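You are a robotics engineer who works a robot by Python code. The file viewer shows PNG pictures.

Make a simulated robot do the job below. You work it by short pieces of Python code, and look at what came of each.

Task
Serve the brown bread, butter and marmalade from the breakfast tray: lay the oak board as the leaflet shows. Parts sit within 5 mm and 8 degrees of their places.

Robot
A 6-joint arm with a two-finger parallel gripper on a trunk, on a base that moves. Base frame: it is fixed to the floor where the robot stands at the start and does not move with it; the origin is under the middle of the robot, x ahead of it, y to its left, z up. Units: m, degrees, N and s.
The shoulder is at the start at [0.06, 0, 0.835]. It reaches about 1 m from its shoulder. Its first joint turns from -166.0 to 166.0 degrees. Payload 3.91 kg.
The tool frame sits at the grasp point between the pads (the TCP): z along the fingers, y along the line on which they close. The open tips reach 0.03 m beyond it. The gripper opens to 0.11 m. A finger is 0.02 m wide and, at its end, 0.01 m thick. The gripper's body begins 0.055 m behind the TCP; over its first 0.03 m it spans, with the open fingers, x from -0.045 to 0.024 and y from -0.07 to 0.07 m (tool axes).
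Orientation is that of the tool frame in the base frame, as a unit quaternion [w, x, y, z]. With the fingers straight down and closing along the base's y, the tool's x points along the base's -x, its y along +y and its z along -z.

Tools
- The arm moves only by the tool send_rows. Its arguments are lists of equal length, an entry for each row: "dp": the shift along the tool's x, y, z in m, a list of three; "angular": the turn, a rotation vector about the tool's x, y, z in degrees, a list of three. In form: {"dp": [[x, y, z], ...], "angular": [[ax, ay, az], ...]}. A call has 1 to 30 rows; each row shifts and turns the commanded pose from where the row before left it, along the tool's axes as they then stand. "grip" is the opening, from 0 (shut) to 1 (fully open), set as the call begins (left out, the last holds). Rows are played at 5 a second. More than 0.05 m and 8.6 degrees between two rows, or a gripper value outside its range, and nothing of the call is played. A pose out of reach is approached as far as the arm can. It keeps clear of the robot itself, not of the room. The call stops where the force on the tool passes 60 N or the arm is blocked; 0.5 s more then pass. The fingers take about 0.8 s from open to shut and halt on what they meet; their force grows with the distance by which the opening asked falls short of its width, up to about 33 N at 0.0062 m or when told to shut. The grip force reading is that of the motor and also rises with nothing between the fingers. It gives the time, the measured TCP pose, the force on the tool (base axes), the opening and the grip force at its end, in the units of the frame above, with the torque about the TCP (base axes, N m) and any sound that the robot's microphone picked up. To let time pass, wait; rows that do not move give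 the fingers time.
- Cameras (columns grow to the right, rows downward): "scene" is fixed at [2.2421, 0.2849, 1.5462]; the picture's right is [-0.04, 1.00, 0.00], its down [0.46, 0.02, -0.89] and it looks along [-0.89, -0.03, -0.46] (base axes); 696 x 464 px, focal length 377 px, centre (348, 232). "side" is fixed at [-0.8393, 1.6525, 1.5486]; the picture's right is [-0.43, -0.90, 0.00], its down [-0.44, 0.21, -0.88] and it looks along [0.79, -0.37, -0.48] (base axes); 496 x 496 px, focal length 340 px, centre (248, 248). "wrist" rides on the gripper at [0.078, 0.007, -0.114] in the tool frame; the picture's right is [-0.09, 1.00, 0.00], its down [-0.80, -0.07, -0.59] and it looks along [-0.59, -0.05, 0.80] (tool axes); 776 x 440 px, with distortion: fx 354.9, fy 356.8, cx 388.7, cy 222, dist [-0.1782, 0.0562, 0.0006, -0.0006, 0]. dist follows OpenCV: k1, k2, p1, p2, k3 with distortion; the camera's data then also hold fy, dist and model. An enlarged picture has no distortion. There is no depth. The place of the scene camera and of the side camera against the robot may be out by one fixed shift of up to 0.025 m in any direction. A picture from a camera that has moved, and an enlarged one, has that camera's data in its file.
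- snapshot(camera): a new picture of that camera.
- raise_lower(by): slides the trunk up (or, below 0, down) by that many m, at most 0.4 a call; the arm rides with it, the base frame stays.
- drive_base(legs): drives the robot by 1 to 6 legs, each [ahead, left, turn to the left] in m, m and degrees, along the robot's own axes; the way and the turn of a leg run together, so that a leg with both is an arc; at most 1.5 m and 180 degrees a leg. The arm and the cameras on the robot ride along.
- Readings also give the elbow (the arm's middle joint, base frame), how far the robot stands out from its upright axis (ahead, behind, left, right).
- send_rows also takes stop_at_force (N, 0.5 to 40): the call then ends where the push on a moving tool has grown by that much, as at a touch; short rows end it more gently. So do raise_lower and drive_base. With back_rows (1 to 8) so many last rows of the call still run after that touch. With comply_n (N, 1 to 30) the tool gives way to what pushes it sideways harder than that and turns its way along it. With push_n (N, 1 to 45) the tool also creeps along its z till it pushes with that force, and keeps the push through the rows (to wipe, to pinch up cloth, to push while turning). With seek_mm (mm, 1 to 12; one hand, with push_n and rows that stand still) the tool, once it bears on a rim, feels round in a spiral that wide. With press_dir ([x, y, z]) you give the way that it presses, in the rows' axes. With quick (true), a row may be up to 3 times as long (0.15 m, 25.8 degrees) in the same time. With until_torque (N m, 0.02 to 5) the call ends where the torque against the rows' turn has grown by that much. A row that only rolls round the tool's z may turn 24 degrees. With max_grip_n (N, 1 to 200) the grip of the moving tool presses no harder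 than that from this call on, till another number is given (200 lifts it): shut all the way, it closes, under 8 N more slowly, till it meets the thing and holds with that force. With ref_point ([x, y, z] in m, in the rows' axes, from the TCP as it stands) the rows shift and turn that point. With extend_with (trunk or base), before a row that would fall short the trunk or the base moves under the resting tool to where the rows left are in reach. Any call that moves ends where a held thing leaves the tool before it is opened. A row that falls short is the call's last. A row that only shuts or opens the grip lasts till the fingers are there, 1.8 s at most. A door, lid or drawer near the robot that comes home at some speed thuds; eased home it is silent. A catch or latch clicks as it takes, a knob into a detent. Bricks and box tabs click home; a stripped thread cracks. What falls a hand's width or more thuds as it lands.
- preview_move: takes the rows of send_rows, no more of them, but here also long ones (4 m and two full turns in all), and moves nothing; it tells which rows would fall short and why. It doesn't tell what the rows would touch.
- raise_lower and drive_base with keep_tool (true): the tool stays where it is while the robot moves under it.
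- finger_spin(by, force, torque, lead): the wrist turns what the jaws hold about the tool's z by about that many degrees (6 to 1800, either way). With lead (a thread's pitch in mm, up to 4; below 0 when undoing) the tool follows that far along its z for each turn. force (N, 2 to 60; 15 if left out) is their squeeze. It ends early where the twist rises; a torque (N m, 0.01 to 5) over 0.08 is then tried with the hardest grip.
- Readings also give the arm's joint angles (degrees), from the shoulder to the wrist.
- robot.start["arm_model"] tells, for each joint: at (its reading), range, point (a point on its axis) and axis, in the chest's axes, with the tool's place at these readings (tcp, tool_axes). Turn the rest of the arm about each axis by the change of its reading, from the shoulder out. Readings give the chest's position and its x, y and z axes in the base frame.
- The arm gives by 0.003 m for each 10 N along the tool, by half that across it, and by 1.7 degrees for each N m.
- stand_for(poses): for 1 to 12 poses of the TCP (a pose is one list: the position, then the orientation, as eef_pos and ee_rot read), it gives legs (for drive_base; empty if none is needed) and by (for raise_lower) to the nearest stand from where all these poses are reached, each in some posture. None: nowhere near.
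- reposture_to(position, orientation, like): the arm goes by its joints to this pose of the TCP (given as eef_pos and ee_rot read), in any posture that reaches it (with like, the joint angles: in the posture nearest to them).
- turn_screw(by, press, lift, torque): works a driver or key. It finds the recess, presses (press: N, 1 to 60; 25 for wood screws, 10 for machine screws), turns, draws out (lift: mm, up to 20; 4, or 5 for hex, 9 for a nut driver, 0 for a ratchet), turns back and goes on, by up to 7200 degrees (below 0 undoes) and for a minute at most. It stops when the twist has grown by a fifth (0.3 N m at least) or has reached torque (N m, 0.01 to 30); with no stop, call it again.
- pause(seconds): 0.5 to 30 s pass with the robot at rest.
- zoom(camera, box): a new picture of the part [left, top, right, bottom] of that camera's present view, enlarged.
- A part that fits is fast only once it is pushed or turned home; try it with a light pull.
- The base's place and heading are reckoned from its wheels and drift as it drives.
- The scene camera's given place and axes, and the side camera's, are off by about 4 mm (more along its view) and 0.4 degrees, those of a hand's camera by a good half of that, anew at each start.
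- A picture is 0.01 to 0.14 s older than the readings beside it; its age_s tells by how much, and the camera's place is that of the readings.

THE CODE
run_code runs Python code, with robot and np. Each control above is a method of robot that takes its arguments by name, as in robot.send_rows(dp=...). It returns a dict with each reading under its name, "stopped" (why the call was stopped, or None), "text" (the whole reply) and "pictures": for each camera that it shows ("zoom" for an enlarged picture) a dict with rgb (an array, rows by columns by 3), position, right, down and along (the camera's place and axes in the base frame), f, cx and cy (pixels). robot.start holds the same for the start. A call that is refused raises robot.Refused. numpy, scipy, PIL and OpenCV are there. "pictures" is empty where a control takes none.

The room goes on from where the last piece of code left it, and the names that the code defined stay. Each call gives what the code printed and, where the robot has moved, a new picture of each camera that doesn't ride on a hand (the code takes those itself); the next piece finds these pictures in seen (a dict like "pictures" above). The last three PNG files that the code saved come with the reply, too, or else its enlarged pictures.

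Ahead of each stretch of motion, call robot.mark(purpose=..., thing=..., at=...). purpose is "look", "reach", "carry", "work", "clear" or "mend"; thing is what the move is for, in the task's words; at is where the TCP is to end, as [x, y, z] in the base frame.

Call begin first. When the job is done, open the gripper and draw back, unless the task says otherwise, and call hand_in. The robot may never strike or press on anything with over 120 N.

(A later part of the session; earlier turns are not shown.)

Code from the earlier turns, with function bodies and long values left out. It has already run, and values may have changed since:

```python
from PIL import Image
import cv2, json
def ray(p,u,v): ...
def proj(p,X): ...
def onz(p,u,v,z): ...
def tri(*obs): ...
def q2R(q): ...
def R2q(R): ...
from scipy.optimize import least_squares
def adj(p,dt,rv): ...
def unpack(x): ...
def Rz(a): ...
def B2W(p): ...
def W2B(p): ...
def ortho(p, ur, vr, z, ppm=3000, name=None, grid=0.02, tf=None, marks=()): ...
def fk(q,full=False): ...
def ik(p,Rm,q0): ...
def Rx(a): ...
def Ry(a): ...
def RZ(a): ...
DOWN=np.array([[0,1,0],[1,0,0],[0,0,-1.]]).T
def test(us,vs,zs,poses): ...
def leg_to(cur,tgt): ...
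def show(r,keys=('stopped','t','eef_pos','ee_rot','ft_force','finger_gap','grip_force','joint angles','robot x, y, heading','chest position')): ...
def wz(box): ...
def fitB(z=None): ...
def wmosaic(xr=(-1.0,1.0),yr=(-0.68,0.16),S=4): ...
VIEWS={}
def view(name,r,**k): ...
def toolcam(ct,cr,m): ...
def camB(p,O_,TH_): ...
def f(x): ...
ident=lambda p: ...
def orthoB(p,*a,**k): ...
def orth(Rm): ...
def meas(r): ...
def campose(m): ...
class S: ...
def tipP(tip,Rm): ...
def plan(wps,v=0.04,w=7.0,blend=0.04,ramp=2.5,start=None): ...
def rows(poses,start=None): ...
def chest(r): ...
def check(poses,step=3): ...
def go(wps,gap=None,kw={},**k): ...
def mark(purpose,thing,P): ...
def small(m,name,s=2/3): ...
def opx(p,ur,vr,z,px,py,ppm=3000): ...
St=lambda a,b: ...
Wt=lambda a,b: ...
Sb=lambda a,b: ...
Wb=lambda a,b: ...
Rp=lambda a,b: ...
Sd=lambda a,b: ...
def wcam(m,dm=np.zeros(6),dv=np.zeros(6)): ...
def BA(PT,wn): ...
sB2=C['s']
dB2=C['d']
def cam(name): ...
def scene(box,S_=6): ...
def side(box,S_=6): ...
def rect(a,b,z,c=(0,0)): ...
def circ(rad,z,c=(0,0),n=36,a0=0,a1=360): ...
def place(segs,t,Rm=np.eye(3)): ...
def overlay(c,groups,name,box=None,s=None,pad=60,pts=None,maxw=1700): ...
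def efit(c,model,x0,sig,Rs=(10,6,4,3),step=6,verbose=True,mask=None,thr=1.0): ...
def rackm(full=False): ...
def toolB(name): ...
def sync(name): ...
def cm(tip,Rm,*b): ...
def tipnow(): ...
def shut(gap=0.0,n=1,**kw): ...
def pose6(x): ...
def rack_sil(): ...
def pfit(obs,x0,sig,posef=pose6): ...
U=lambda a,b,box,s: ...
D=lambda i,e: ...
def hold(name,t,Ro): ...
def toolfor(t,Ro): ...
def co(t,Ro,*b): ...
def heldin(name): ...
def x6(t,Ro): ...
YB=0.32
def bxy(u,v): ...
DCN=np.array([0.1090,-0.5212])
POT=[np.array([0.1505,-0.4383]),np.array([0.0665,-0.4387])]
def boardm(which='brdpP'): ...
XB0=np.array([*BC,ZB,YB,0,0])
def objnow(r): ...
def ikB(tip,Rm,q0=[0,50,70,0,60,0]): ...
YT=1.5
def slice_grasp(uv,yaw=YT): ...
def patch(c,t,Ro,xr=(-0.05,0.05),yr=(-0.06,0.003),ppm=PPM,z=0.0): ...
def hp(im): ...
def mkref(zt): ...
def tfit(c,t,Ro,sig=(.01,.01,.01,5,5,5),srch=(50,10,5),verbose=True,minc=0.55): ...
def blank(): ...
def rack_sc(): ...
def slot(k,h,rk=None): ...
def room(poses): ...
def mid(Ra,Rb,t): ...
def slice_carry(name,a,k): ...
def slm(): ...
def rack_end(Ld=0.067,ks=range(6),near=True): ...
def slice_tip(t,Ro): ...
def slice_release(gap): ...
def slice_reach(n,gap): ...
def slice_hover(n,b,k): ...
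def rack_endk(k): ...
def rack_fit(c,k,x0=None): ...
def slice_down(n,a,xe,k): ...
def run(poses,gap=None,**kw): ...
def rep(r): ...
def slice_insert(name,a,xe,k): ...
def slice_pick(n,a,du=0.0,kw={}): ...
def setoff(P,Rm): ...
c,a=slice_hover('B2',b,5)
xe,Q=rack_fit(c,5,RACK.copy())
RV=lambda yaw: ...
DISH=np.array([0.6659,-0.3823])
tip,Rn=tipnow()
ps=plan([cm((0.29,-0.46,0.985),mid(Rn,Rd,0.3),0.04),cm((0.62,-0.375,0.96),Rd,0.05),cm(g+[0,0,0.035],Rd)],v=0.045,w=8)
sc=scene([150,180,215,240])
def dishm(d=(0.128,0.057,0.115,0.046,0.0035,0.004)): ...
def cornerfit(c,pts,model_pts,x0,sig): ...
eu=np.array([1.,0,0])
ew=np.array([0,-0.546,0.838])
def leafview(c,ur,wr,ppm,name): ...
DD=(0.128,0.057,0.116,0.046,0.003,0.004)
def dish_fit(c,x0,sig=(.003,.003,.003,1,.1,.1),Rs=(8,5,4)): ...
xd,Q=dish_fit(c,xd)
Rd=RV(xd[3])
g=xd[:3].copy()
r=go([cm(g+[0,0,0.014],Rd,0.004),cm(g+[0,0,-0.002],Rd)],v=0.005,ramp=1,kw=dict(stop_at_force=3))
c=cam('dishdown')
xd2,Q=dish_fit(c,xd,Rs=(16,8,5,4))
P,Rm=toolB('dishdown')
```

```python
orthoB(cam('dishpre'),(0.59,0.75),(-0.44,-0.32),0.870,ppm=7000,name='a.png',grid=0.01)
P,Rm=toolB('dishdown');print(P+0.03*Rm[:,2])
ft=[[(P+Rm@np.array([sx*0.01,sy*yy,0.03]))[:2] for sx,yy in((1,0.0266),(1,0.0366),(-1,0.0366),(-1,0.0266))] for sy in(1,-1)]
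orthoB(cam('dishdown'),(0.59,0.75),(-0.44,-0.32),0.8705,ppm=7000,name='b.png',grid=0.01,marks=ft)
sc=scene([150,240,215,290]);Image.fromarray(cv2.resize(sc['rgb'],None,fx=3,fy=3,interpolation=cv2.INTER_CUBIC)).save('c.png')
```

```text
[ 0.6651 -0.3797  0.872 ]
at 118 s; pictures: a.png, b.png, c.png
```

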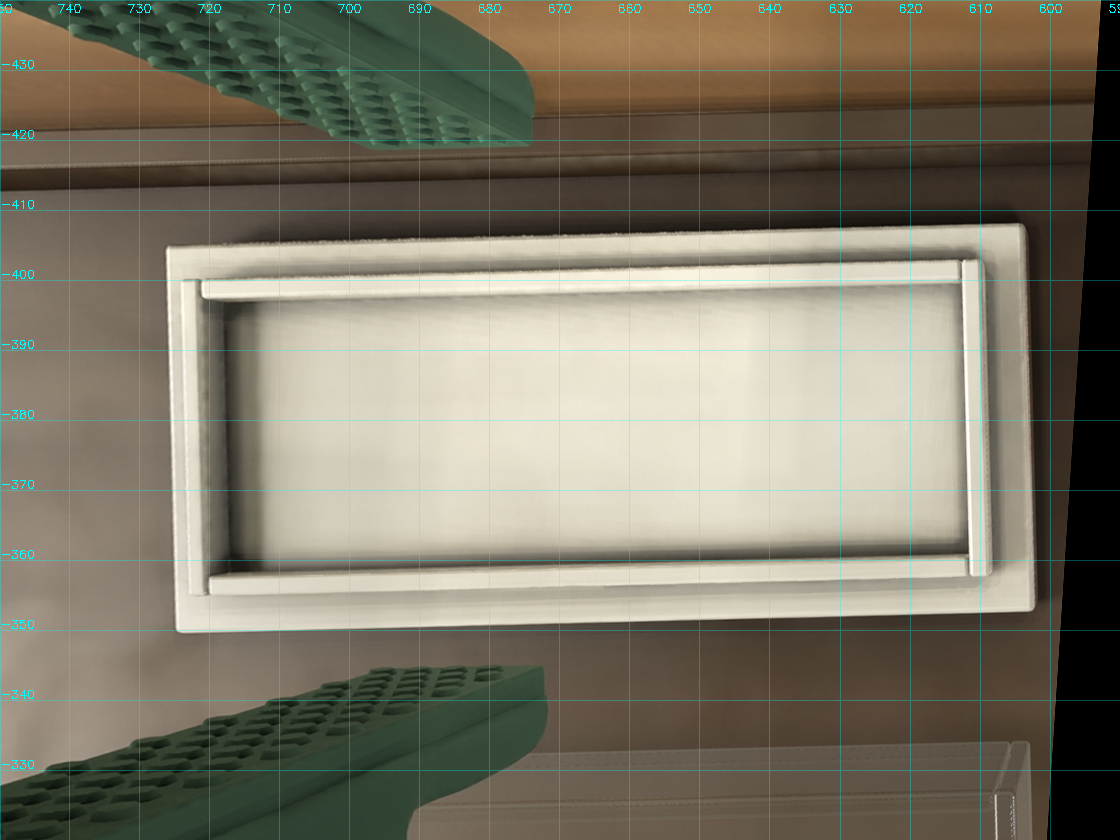

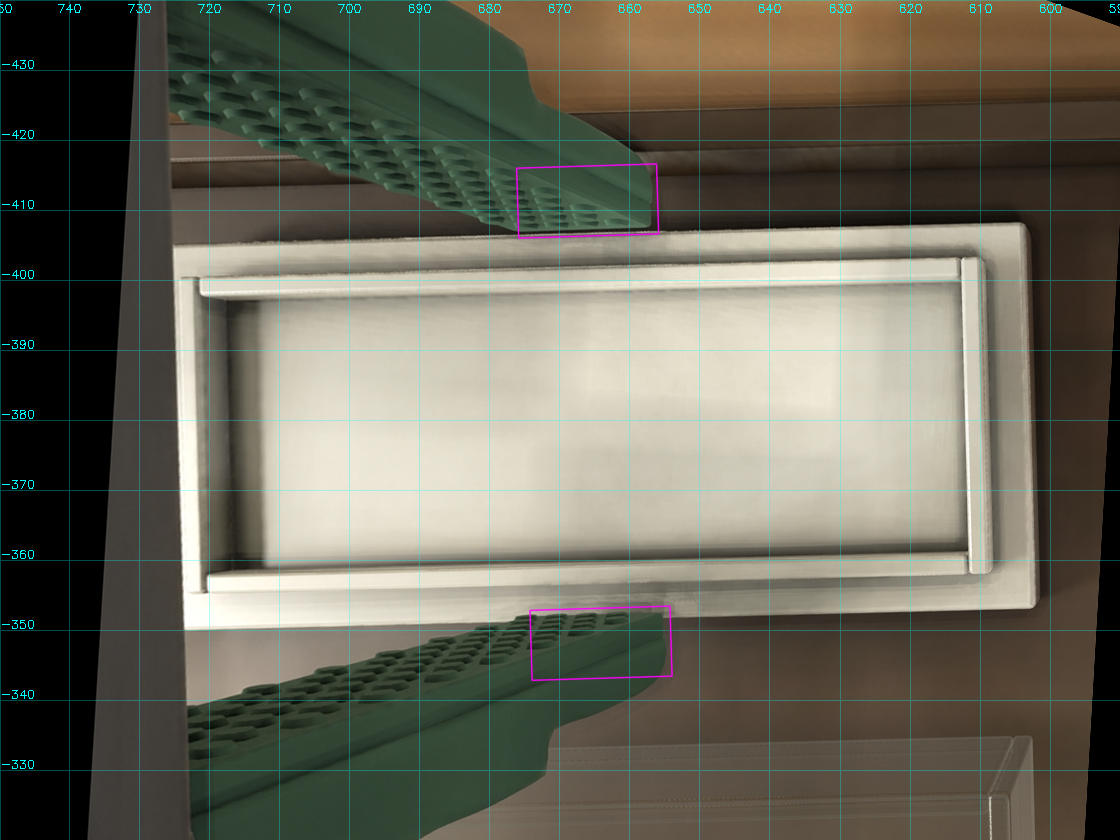

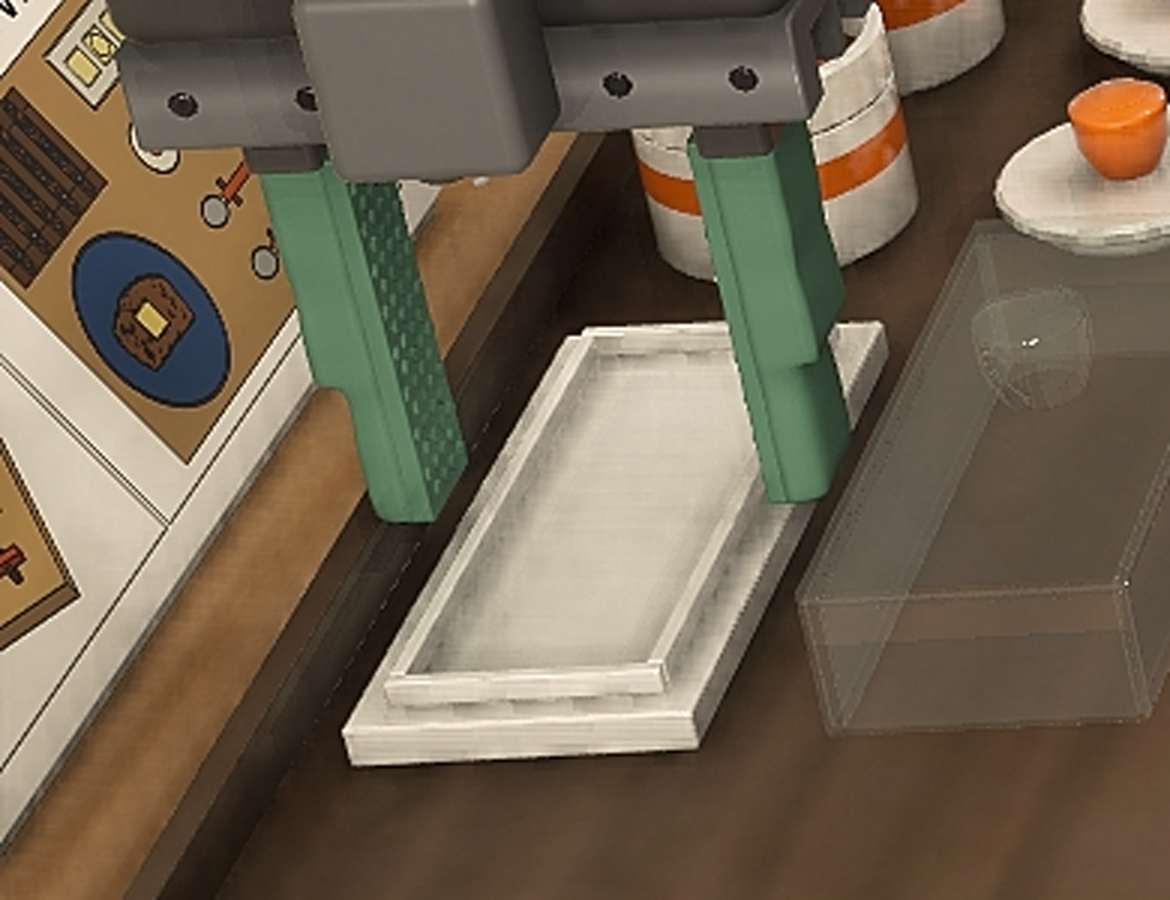

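```python
sync('dishdown');tip,Rn=tipnow()
g=np.array([0.6665,-0.3776,0.8637])
r=go([cm(np.r_[g[:2],tip[2]],Rd,0.001),cm(g+[0,0,-0.002],Rd)],v=0.003,ramp=1,kw=dict(stop_at_force=3))
view('dishdown',r,xr=(-0.5,0.5));c=cam('dishdown')
xd2,Q=dish_fit(c,xd2,Rs=(16,8,5,4));P,Rm=toolB('dishdown');print('tip rel dish',pose6(xd2)[1].T@(P+0.03*Rm[:,2]-xd2[:3])*1000)
sc=scene([150,240,215,290]);Image.fromarray(cv2.resize(sc['rgb'],None,fx=3,fy=3,interpolation=cv2.INTER_CUBIC)).save('c.png')
```

```text
t 119.3 | tip [ 665.7 -378.9  865.6] m-c [-0.9 -1.1  3.9] [-0.16  0.24  0.27] F [-0.2 -0.4  0.5] T [-0.   -0.01  0.03] gap 0.0532 gf 0.5
    ['stopped in row 6: the force on the tool changed by as much as was asked; the commanded pose now lies on the ro']
fit [ 0.6672 -0.3797  0.8668  1.5352  3.6357  0.4588] n 692 med 0.69
tip rel dish [-0.9896  1.9657 -0.8454]
at 119 s; pictures: scene, side, c.png
```

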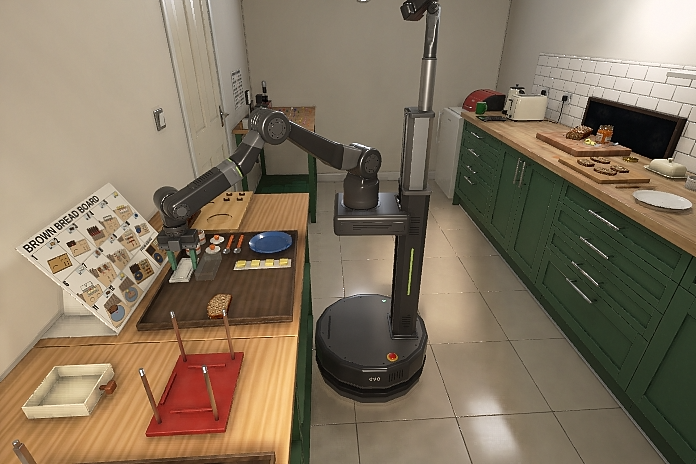

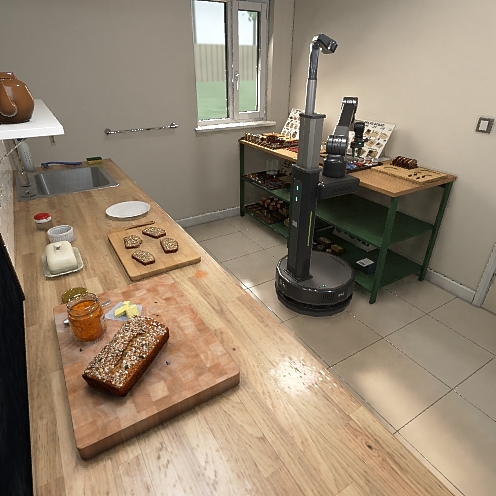

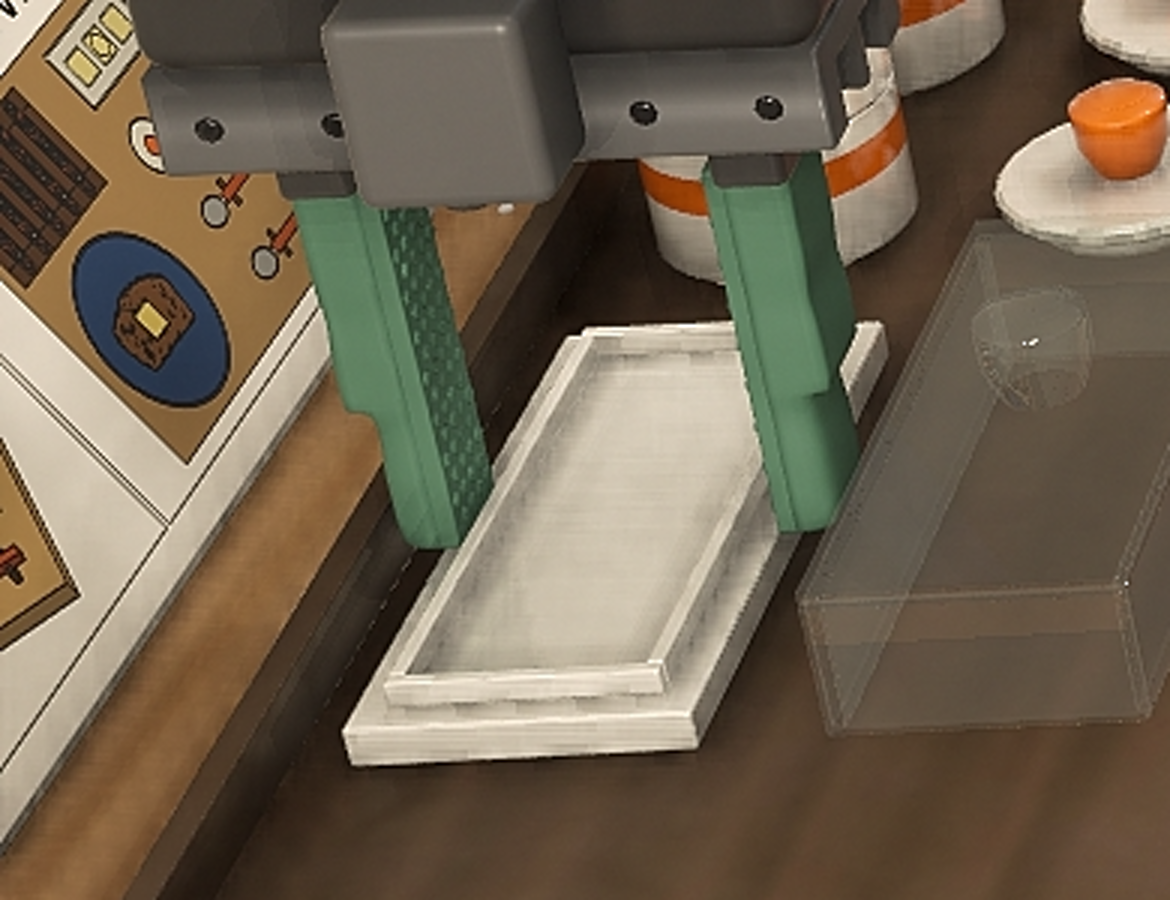

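```python
r=shut(0.0,max_grip_n=7.5)
view('dishgrip',r,xr=(-0.5,0.5));c=cam('dishgrip')
def dish_fit(c,x0,sig=(.003,.003,.003,1,.01,.01),Rs=(8,5,4),dims=False):
    def m(x):
        L,W=(x[6],x[7]) if dims else DL
        e=rect(L,W,-0.0003)
        return place([e[0],e[1],e[2],e[3],rect(0.1102,0.040,0.0038)[1]],*pose6(x))
    return efit(c,m,x0,sig,Rs=Rs)
xx,Q=dish_fit(cam('dishpre'),[0.6676,-0.3789,0.8637,1.5,0,0,0.128,0.057],(.003,.003,1e-5,1,.001,.001,.002,.002),dims=True);DL=xx[6:8]
xd2,Q=dish_fit(c,[0.667,-0.378,0.8637,1.5,0,0],Rs=(20,12,8,5,4));P,Rm=toolB('dishgrip');print('tip rel dish',pose6(xd2)[1].T@(P+0.03*Rm[:,2]-xd2[:3])*1000)
overlay(c,[place(dishm(DD),*pose6(xd2))],'a.png',pts=Q,pad=200);
```

```text
t 121.0 | tip [ 664.3 -377.8  866.9] m-c [-1.3  1.1  1.3] [-0.04  0.46  0.16] F [1.6 0.4 0.7] T [ 0.01 -0.04  0.03] gap 0.046 gf 9.5
    ['mean force: [0.01, -0.09, 0.94]']
fit [ 0.6671 -0.3789  0.8637  1.4717 -0.      0.0001  0.1276  0.0577] n 489 med 0.25
fit [ 0.6658 -0.3773  0.8644  1.8421 -0.0006  0.0012] n 308 med 0.25
tip rel dish [-1.9544  0.0745  2.0829]
overlay a.png [139, 0, 1172, 1192] 0.839
at 121 s; pictures: scene, side, a.png
```

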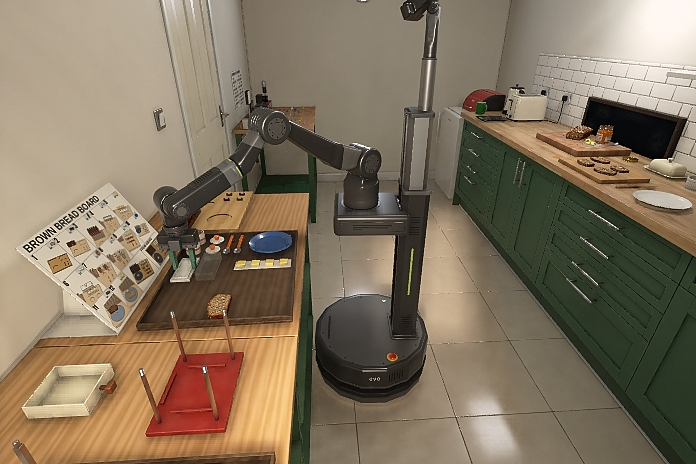

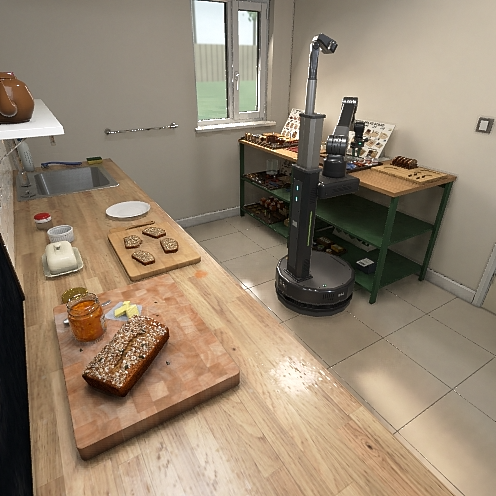

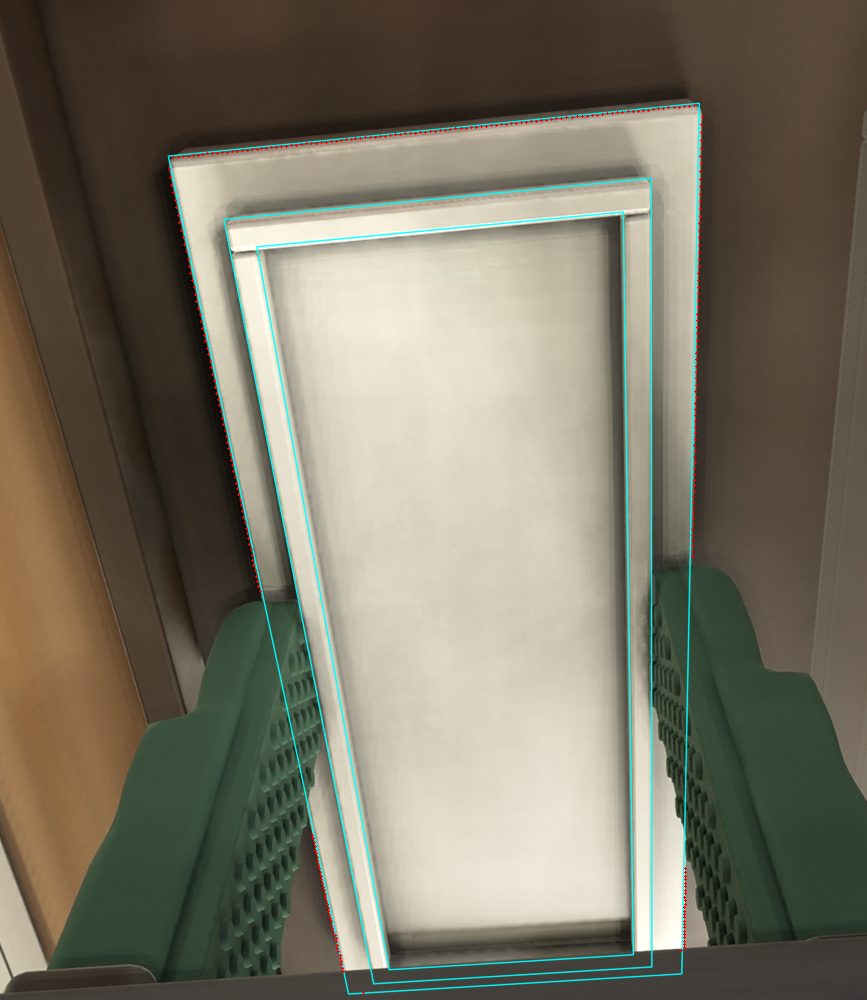

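```python
sync('dishgrip');hold('dishgrip',*pose6(xd2))
t0=xd2[:3]
ps=plan([co(t0+[0,0,0.03],xd2[3],0.012),co((0.64,-0.378,0.935),1.5,0.03),co((0.30,-0.39,0.95),0.7,0.08),co((*DCN,0.935),YB,0.035),co((*DCN,0.884),YB)],v=0.04);check(ps);room(ps)
mark('carry','butter dish',toolfor((*DCN,0.8695),YB)[0])
r=run(ps,gap=0.0,max_grip_n=18)
view('dishhov',r);c=cam('dishhov')
xh=x6(*heldin('dishhov'));print(xh)
xd3,Q=dish_fit(c,xh,Rs=(10,8,5,4))
overlay(c,[place(dishm(DD),*pose6(xd3)),place(boardm(),*pose6(XB0))],'a.png',box=[0,0,2840,1192],pts=Q);
```

```text
rows 20 min [-40.  53.  17.   0.  63. -99.] max [  6.  80.  64.   1.  83. -55.] end [  6.  80.  17.   1.  82. -99.] err 0.0
hand lowest [0.959 1.013 1.025 1.028 1.032 1.034 1.033 1.029 1.024 0.978] leaflet gap 0.058
t 126.0 | tip [ 109.4 -523.1  887.8] m-c [ 2.3 -2.1  1.7] [0.06 0.22 0.3 ] F [-0.5  0.2 -1. ] T [-0.03  0.01  0.03] gap 0.0455 gf 16.4
[ 0.1106 -0.5224  0.8854  0.242   0.2103 -0.176 ]
fit [ 0.111  -0.5223  0.8856  0.2399  0.2102 -0.1719] n 353 med 0.27
overlay a.png [0, 0, 2840, 1192] 0.599
at 126 s; pictures: scene, side, a.png
```

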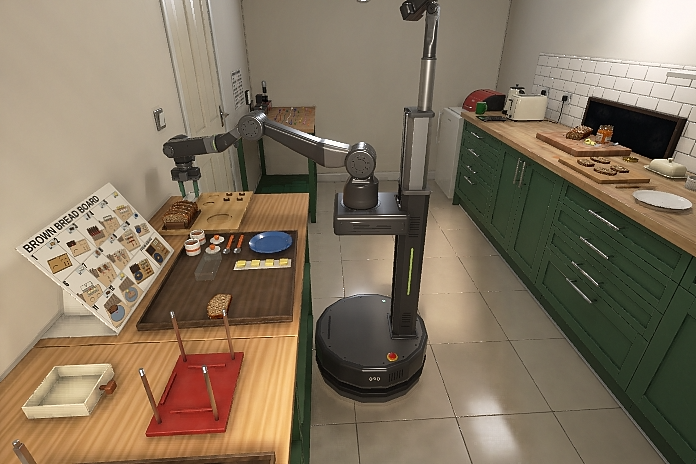

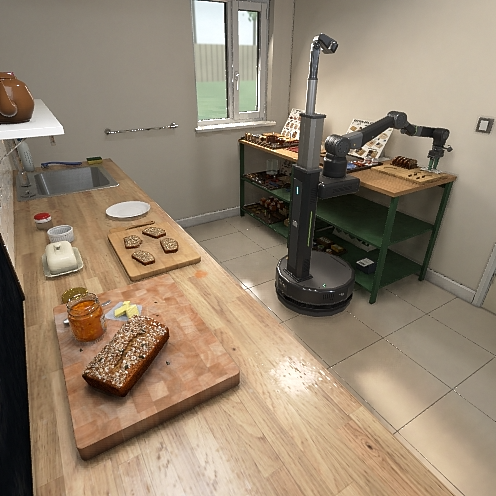

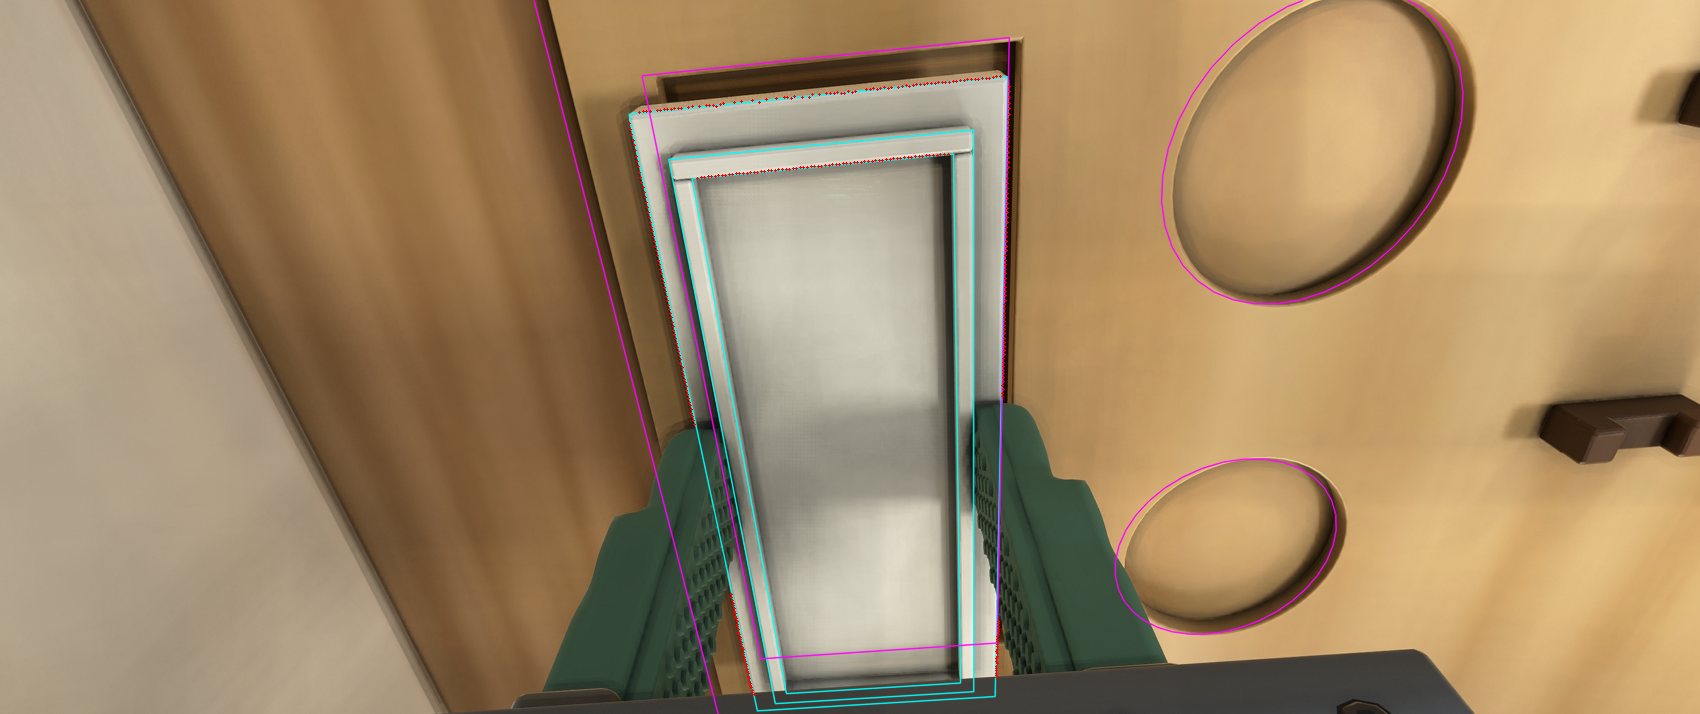

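```python
def seg(a,b,z=0): return (np.r_[a,z],np.r_[b,z])
dc=bxy(*DCN)
def bm1():
    return [seg(dc+[-0.06525,-0.028],dc+[-0.06525,0.028]),seg(dc+[-0.063,0.03025],dc+[0.0,0.03025]),seg((-0.16,-0.15),(-0.10,-0.15))]+circ(0.025,0,bxy(*POT[0]))+circ(0.025,0,bxy(*POT[1]))
xb,Q=efit(c,lambda x:place(bm1(),*pose6(x)),XB0+[0,0.0023,0,0,0,0],(.003,.003,.003,.5,.01,.01),Rs=(8,5,4))
overlay(c,[place(boardm(),*pose6(xb))],'a.png',box=[850,0,2550,1100],pts=Q)
def onb(xb,uv,z=0):
    t,Ro=pose6(xb);return t+Ro@np.r_[bxy(*uv),z]
print(onb(xb,DCN),xd3[:3])
for a_ in((657,77),(1023,39)): print(onz(c,a_[0]/0.599,a_[1]/0.599,xb[2]))
```

```text
fit [ 0.2088 -0.4129  0.8674  0.4861 -0.0058  0.0842] n 593 med 0.5
overlay a.png [850, 0, 2550, 1100] 0.909
[ 0.1096 -0.5189  0.8676] [ 0.111  -0.5223  0.8856]
[ 0.0443 -0.5495  0.8674]
[ 0.044  -0.4891  0.8674]
at 126 s; pictures: a.png
```

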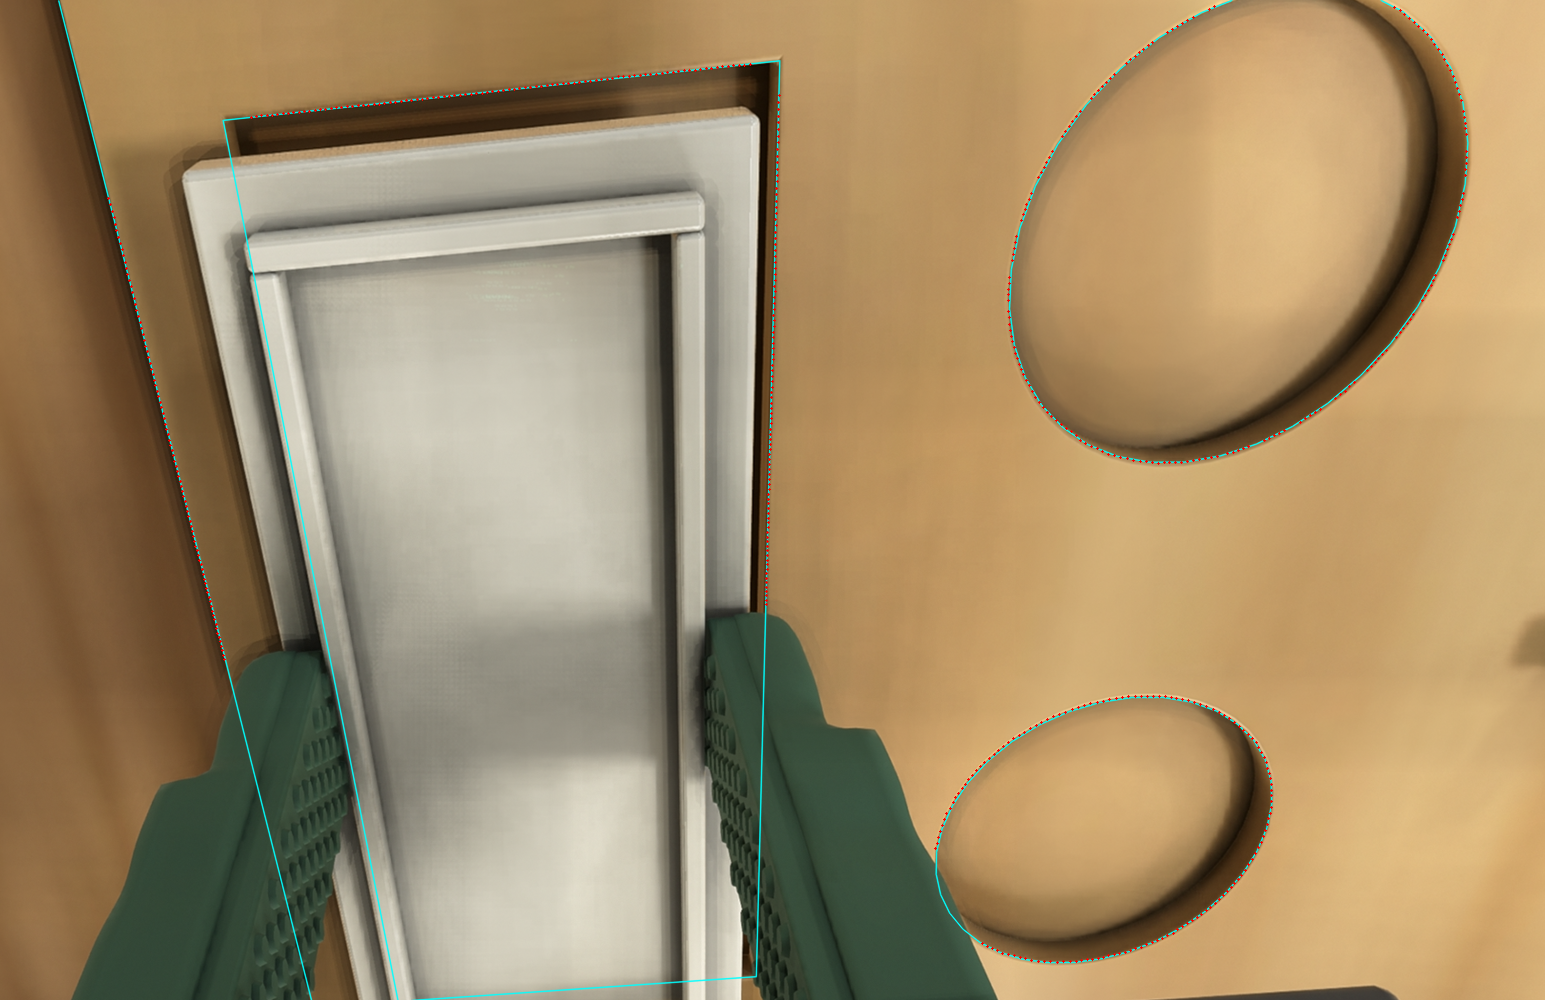

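```python
sync('dishhov');hold('dishhov',*pose6(xd3));T=onb(xb,DCN)
r=go([co(T+[0,0,0.0105],xb[3])],v=0.005,ramp=1)
view('dishhov2',r,xr=(-0.5,0.9));c=cam('dishhov2')
xd4,Q=dish_fit(c,x6(*heldin('dishhov2')),Rs=(6,5,4))
def bm2(): return [seg(dc+[-0.06525,-0.028],dc+[-0.06525,0.028]),seg((-0.16,-0.15),(-0.12,-0.15))]+circ(0.025,0,bxy(*POT[0]))+circ(0.025,0,bxy(*POT[1]))
xb2,Q=efit(c,lambda x:place(bm2(),*pose6(x)),xb,(.003,.003,.003,.5,.01,.01),Rs=(16,10,5,4))
print('dish minus recess',(xd4[:3]-onb(xb2,DCN))*1000,xd4[3]-xb2[3])
overlay(c,[place(boardm(),*pose6(xb2)),place(dishm(DD),*pose6(xd4))],'a.png',box=[100,0,1980,1100],pts=Q,s=0.6);
```

```text
t 126.9 | tip [ 106.6 -518.6  879.4] m-c [-0.7  0.4 -0.6] [-0.18  0.08  0.17] F [ 0.9 -0.6 -1.9] T [-0.03  0.02  0.02] gap 0.0455 gf 16.3
fit [ 0.1101 -0.5188  0.8781  0.2849 -0.1694 -0.1413] n 342 med 0.26
fit [ 0.2091 -0.4136  0.8681  0.5353  0.3211  0.1935] n 494 med 0.31
dish minus recess [ 0.0109  0.9613 10.2511] -0.2504014690572237
overlay a.png [100, 0, 1980, 1100] 0.6
at 127 s; pictures: scene, side, a.png
```

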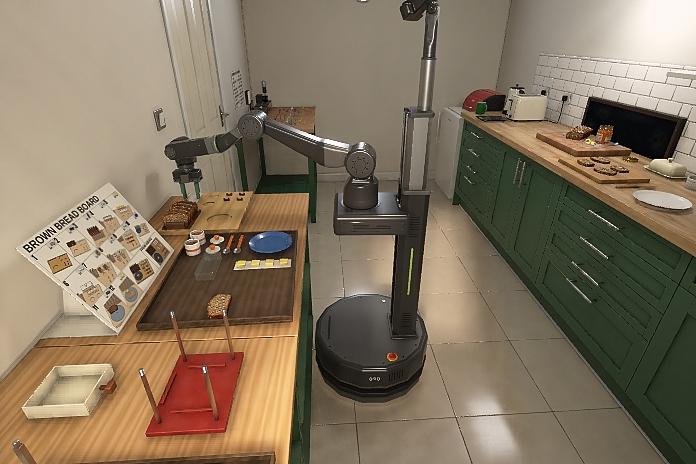

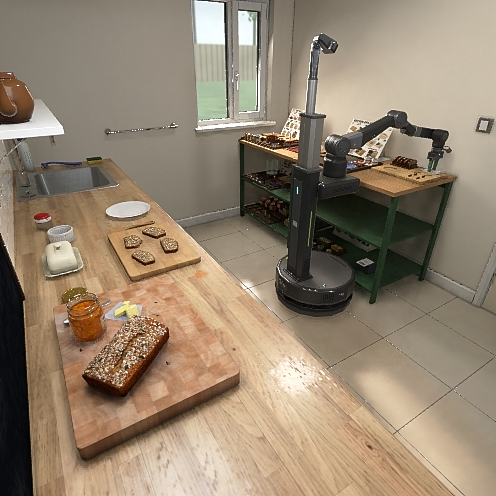

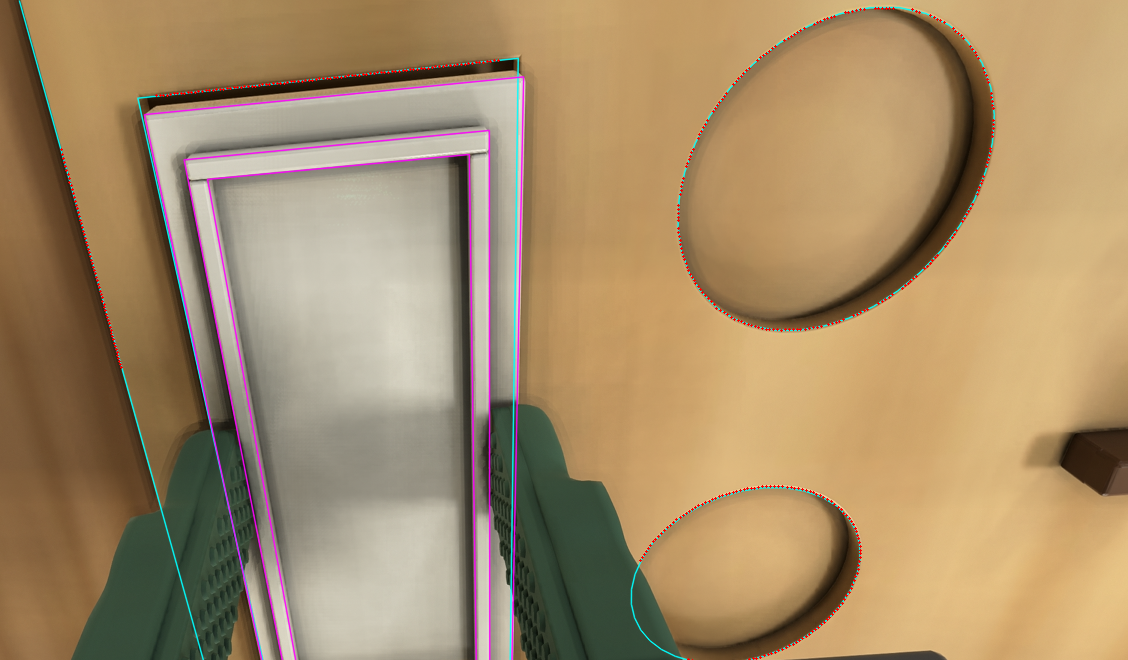

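```python
sync('dishhov2');hold('dishhov2',*pose6(xd4));T=onb(xb2,DCN)+[0,0.0002,0]
r=go([co(T+[0,0,0.0085],xb2[3]-0.1,0.001),co(T+[0,0,-0.001],xb2[3]-0.1)],v=0.003,ramp=1,kw=dict(stop_at_force=4))
print((objnow(r)[:3]-T)*1000)
view('dishin',r,xr=(-0.5,0.9));small(VIEWS['dishin'],'a.png',0.45)
orthoB(cam('A2pre'),(0.61,0.69),(-0.18,-0.04),0.866,ppm=6000,name=None,grid=0.01)
im1=orthoB(cam('A2pre'),(0.61,0.69),(-0.225,-0.04),0.866,ppm=5000,grid=0.01);im2=orthoB(cam('A3pre'),(0.61,0.69),(-0.225,-0.04),0.866,ppm=5000,grid=0.01)
im3=orthoB(sB2,(0.61,0.69),(-0.225,-0.04),0.866,ppm=5000,grid=0.01);im4=orthoB(cam('A1pre'),(0.61,0.69),(-0.225,-0.04),0.866,ppm=5000,grid=0.01)
Image.fromarray(np.hstack([im4,im1,im2,im3])).save('b.png')
leafview(cam('top'),(0.53,0.68),(-0.11,0.0),8000,'c.png');
```

```text
t 128.7 | tip [ 106.7 -518.5  871.6] m-c [-1.   1.   2.7] [ 0.    0.15 -0.1 ] F [0.8 0.5 0.2] T [0.01 0.01 0.02] gap 0.0455 gf 16.2
    ['stopped in row 5: the force on the tool changed by as much as was asked; the commanded pose now lies on the ro']
[-1.0027  1.0364  1.6867]
at 129 s; pictures: scene, side, a.png, b.png, c.png
```

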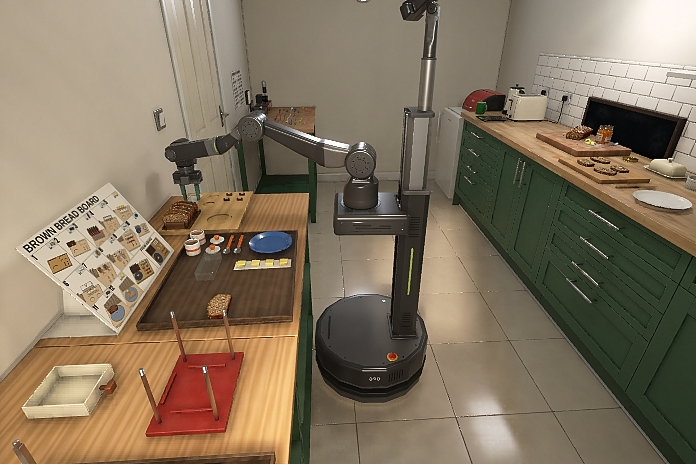

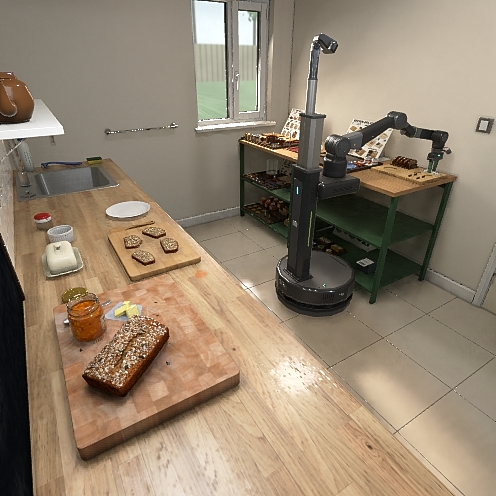

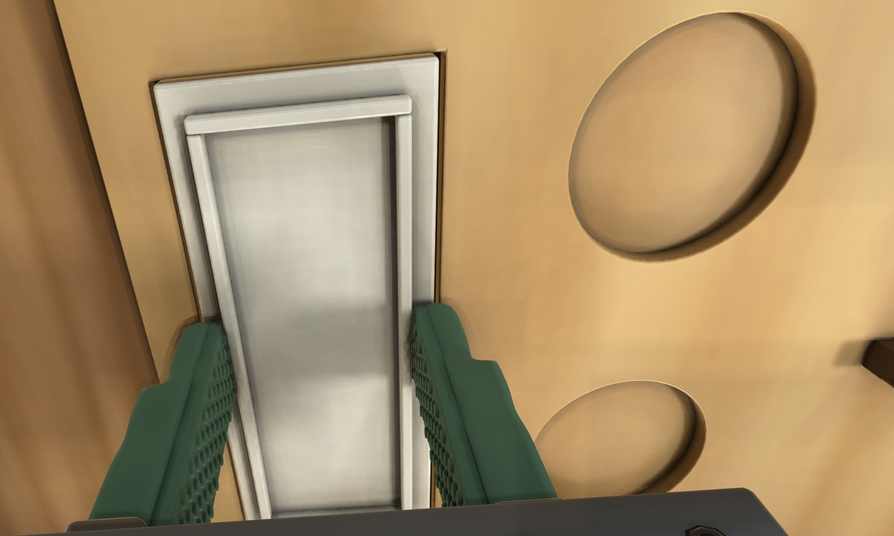

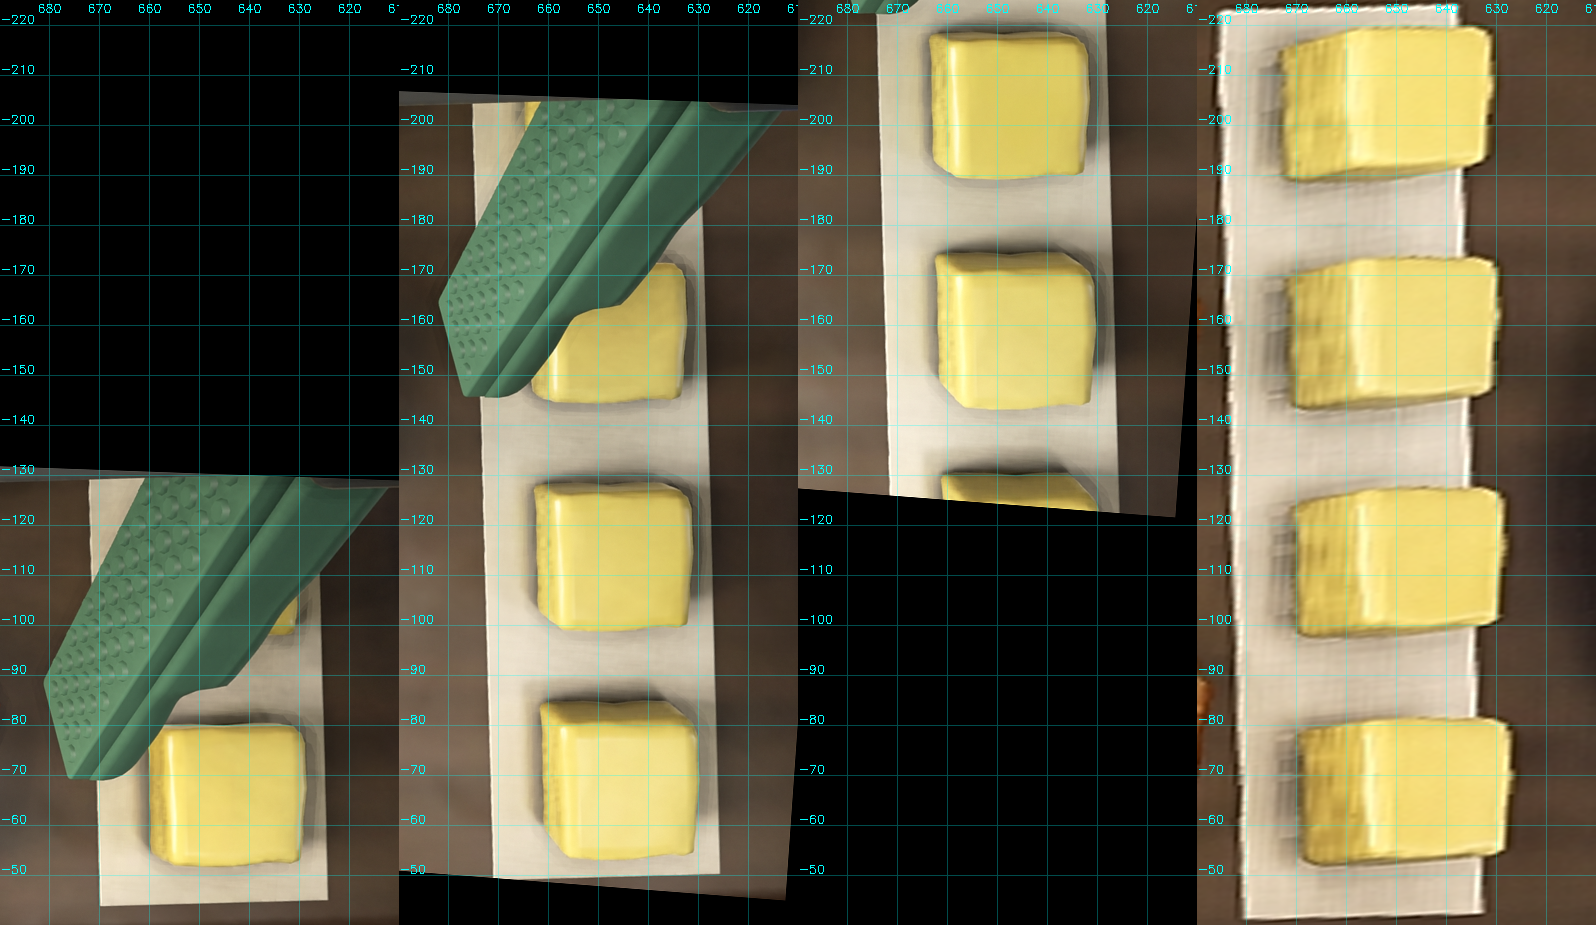

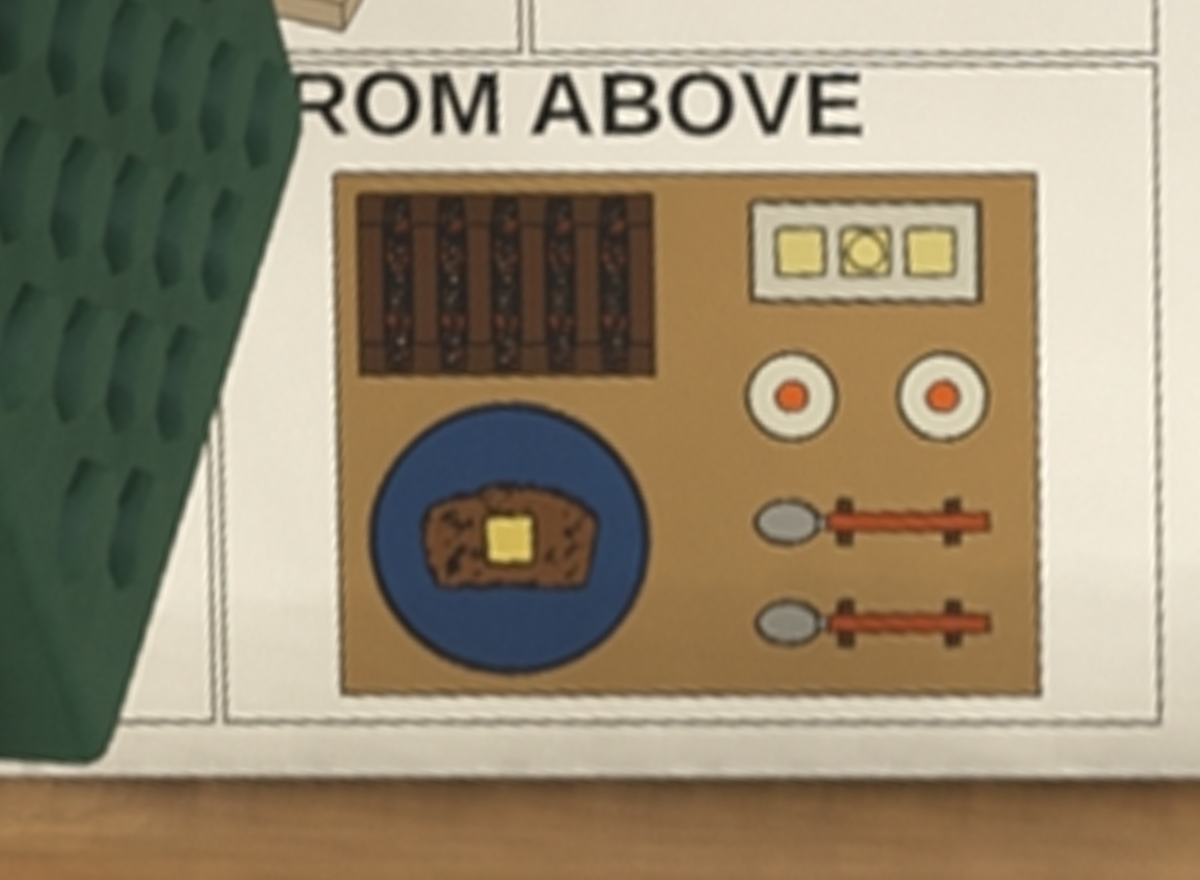

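```python
tip,Rn=tipnow()
mark('clear','butter dish',tipP(tip+[0,0,0.03],Rn))
r=run([(S.P,S.R)]+plan([cm(tip+[0,0,0.03],Rn)],v=0.02,ramp=1.5),gap=0.0525)
view('dishout',r,xr=(-0.5,0.9));c=cam('dishout')
xd5,Q=dish_fit(c,[0.1095,-0.5192,0.8693,0.4,0,0],Rs=(12,8,5,4))
xb5,Q=efit(c,lambda x:place(bm2(),*pose6(x)),xb,(.003,.003,.003,.5,.001,.001),Rs=(16,10,5,4));print((xd5[:3]-onb(xb5,DCN))*1000)
def multifit(items,x0,sig,Rs=(8,5,3)):
    x0=np.array(x0,float);x=x0.copy();sig=np.array(sig,float)
    for R_ in Rs:
        data=[]
        for c_,m_ in items:
            _,Q=efit(c_,m_,x,sig*1e-6,Rs=(R_,),verbose=False,step=4);data.append(Q)
        def f(y):
            xx=x0+y*sig;out=[y]
            for (c_,m_),Q in zip(items,data):
                sg=np.array(m_(xx));A=proj(c_,sg[:,0]);B=proj(c_,sg[:,1]);M=(A+B)/2
                i=np.argmin(((Q[:,None]-M[None])**2).sum(-1),1);d=B[i]-A[i];n=np.stack([-d[:,1],d[:,0]],1)/np.linalg.norm(d,axis=1)[:,None]
                out.append(((Q-A[i])*n).sum(1))
            return np.concatenate(out)
        s=least_squares(f,(x-x0)/sig,loss='cauchy');x=x0+s.x*sig
    print('multi',x.round(4),np.median(abs(s.fun)).round(2));return x,data
pl=lambda a0,a1:(lambda x:circ(x[3],x[2],x[:2],60,a0,a1))
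tb=cam('top');A1=cam('A1pre')
xp,dat=multifit([(sB2,pl(0,360)),(tb,pl(235,305)),(dB2,pl(0,360))],[0.518,-0.123,0.873,0.078],[.005,.005,.005,.003],Rs=(10,6,3))
PLM=lambda x:circ(x[3],x[2],x[:2],60)
overlay(sB2,[PLM(xp)],'a.png',pad=50);overlay(dB2,[PLM(xp)],'b.png',pad=30);overlay(A1,[PLM(xp)],'c.png',box=[0,400,700,1192]);
```

```text
t 130.9 | tip [ 107.5 -519.6  902.6] m-c [ 0.8 -1.2  1. ] [ 0.11  0.03 -0.1 ] F [-0.5 -0.3 -0.1] T [ 0.02 -0.01  0.01] gap 0.053 gf 0.1
fit [ 0.1092 -0.5195  0.8707  0.2894 -0.0002  0.2546] n 509 med 0.25
fit [ 0.2092 -0.413   0.8681  0.5658 -0.0057  0.0843] n 436 med 0.49
[-0.9817 -0.3998  2.4122]
multi [ 0.5209 -0.1221  0.8736  0.0788] 0.5
overlay a.png [1411, 288, 1778, 517] 4
overlay b.png [234, 287, 428, 383] 4
overlay c.png [0, 400, 700, 1192] 1.263
at 131 s; pictures: scene, side, a.png, b.png, c.png
```

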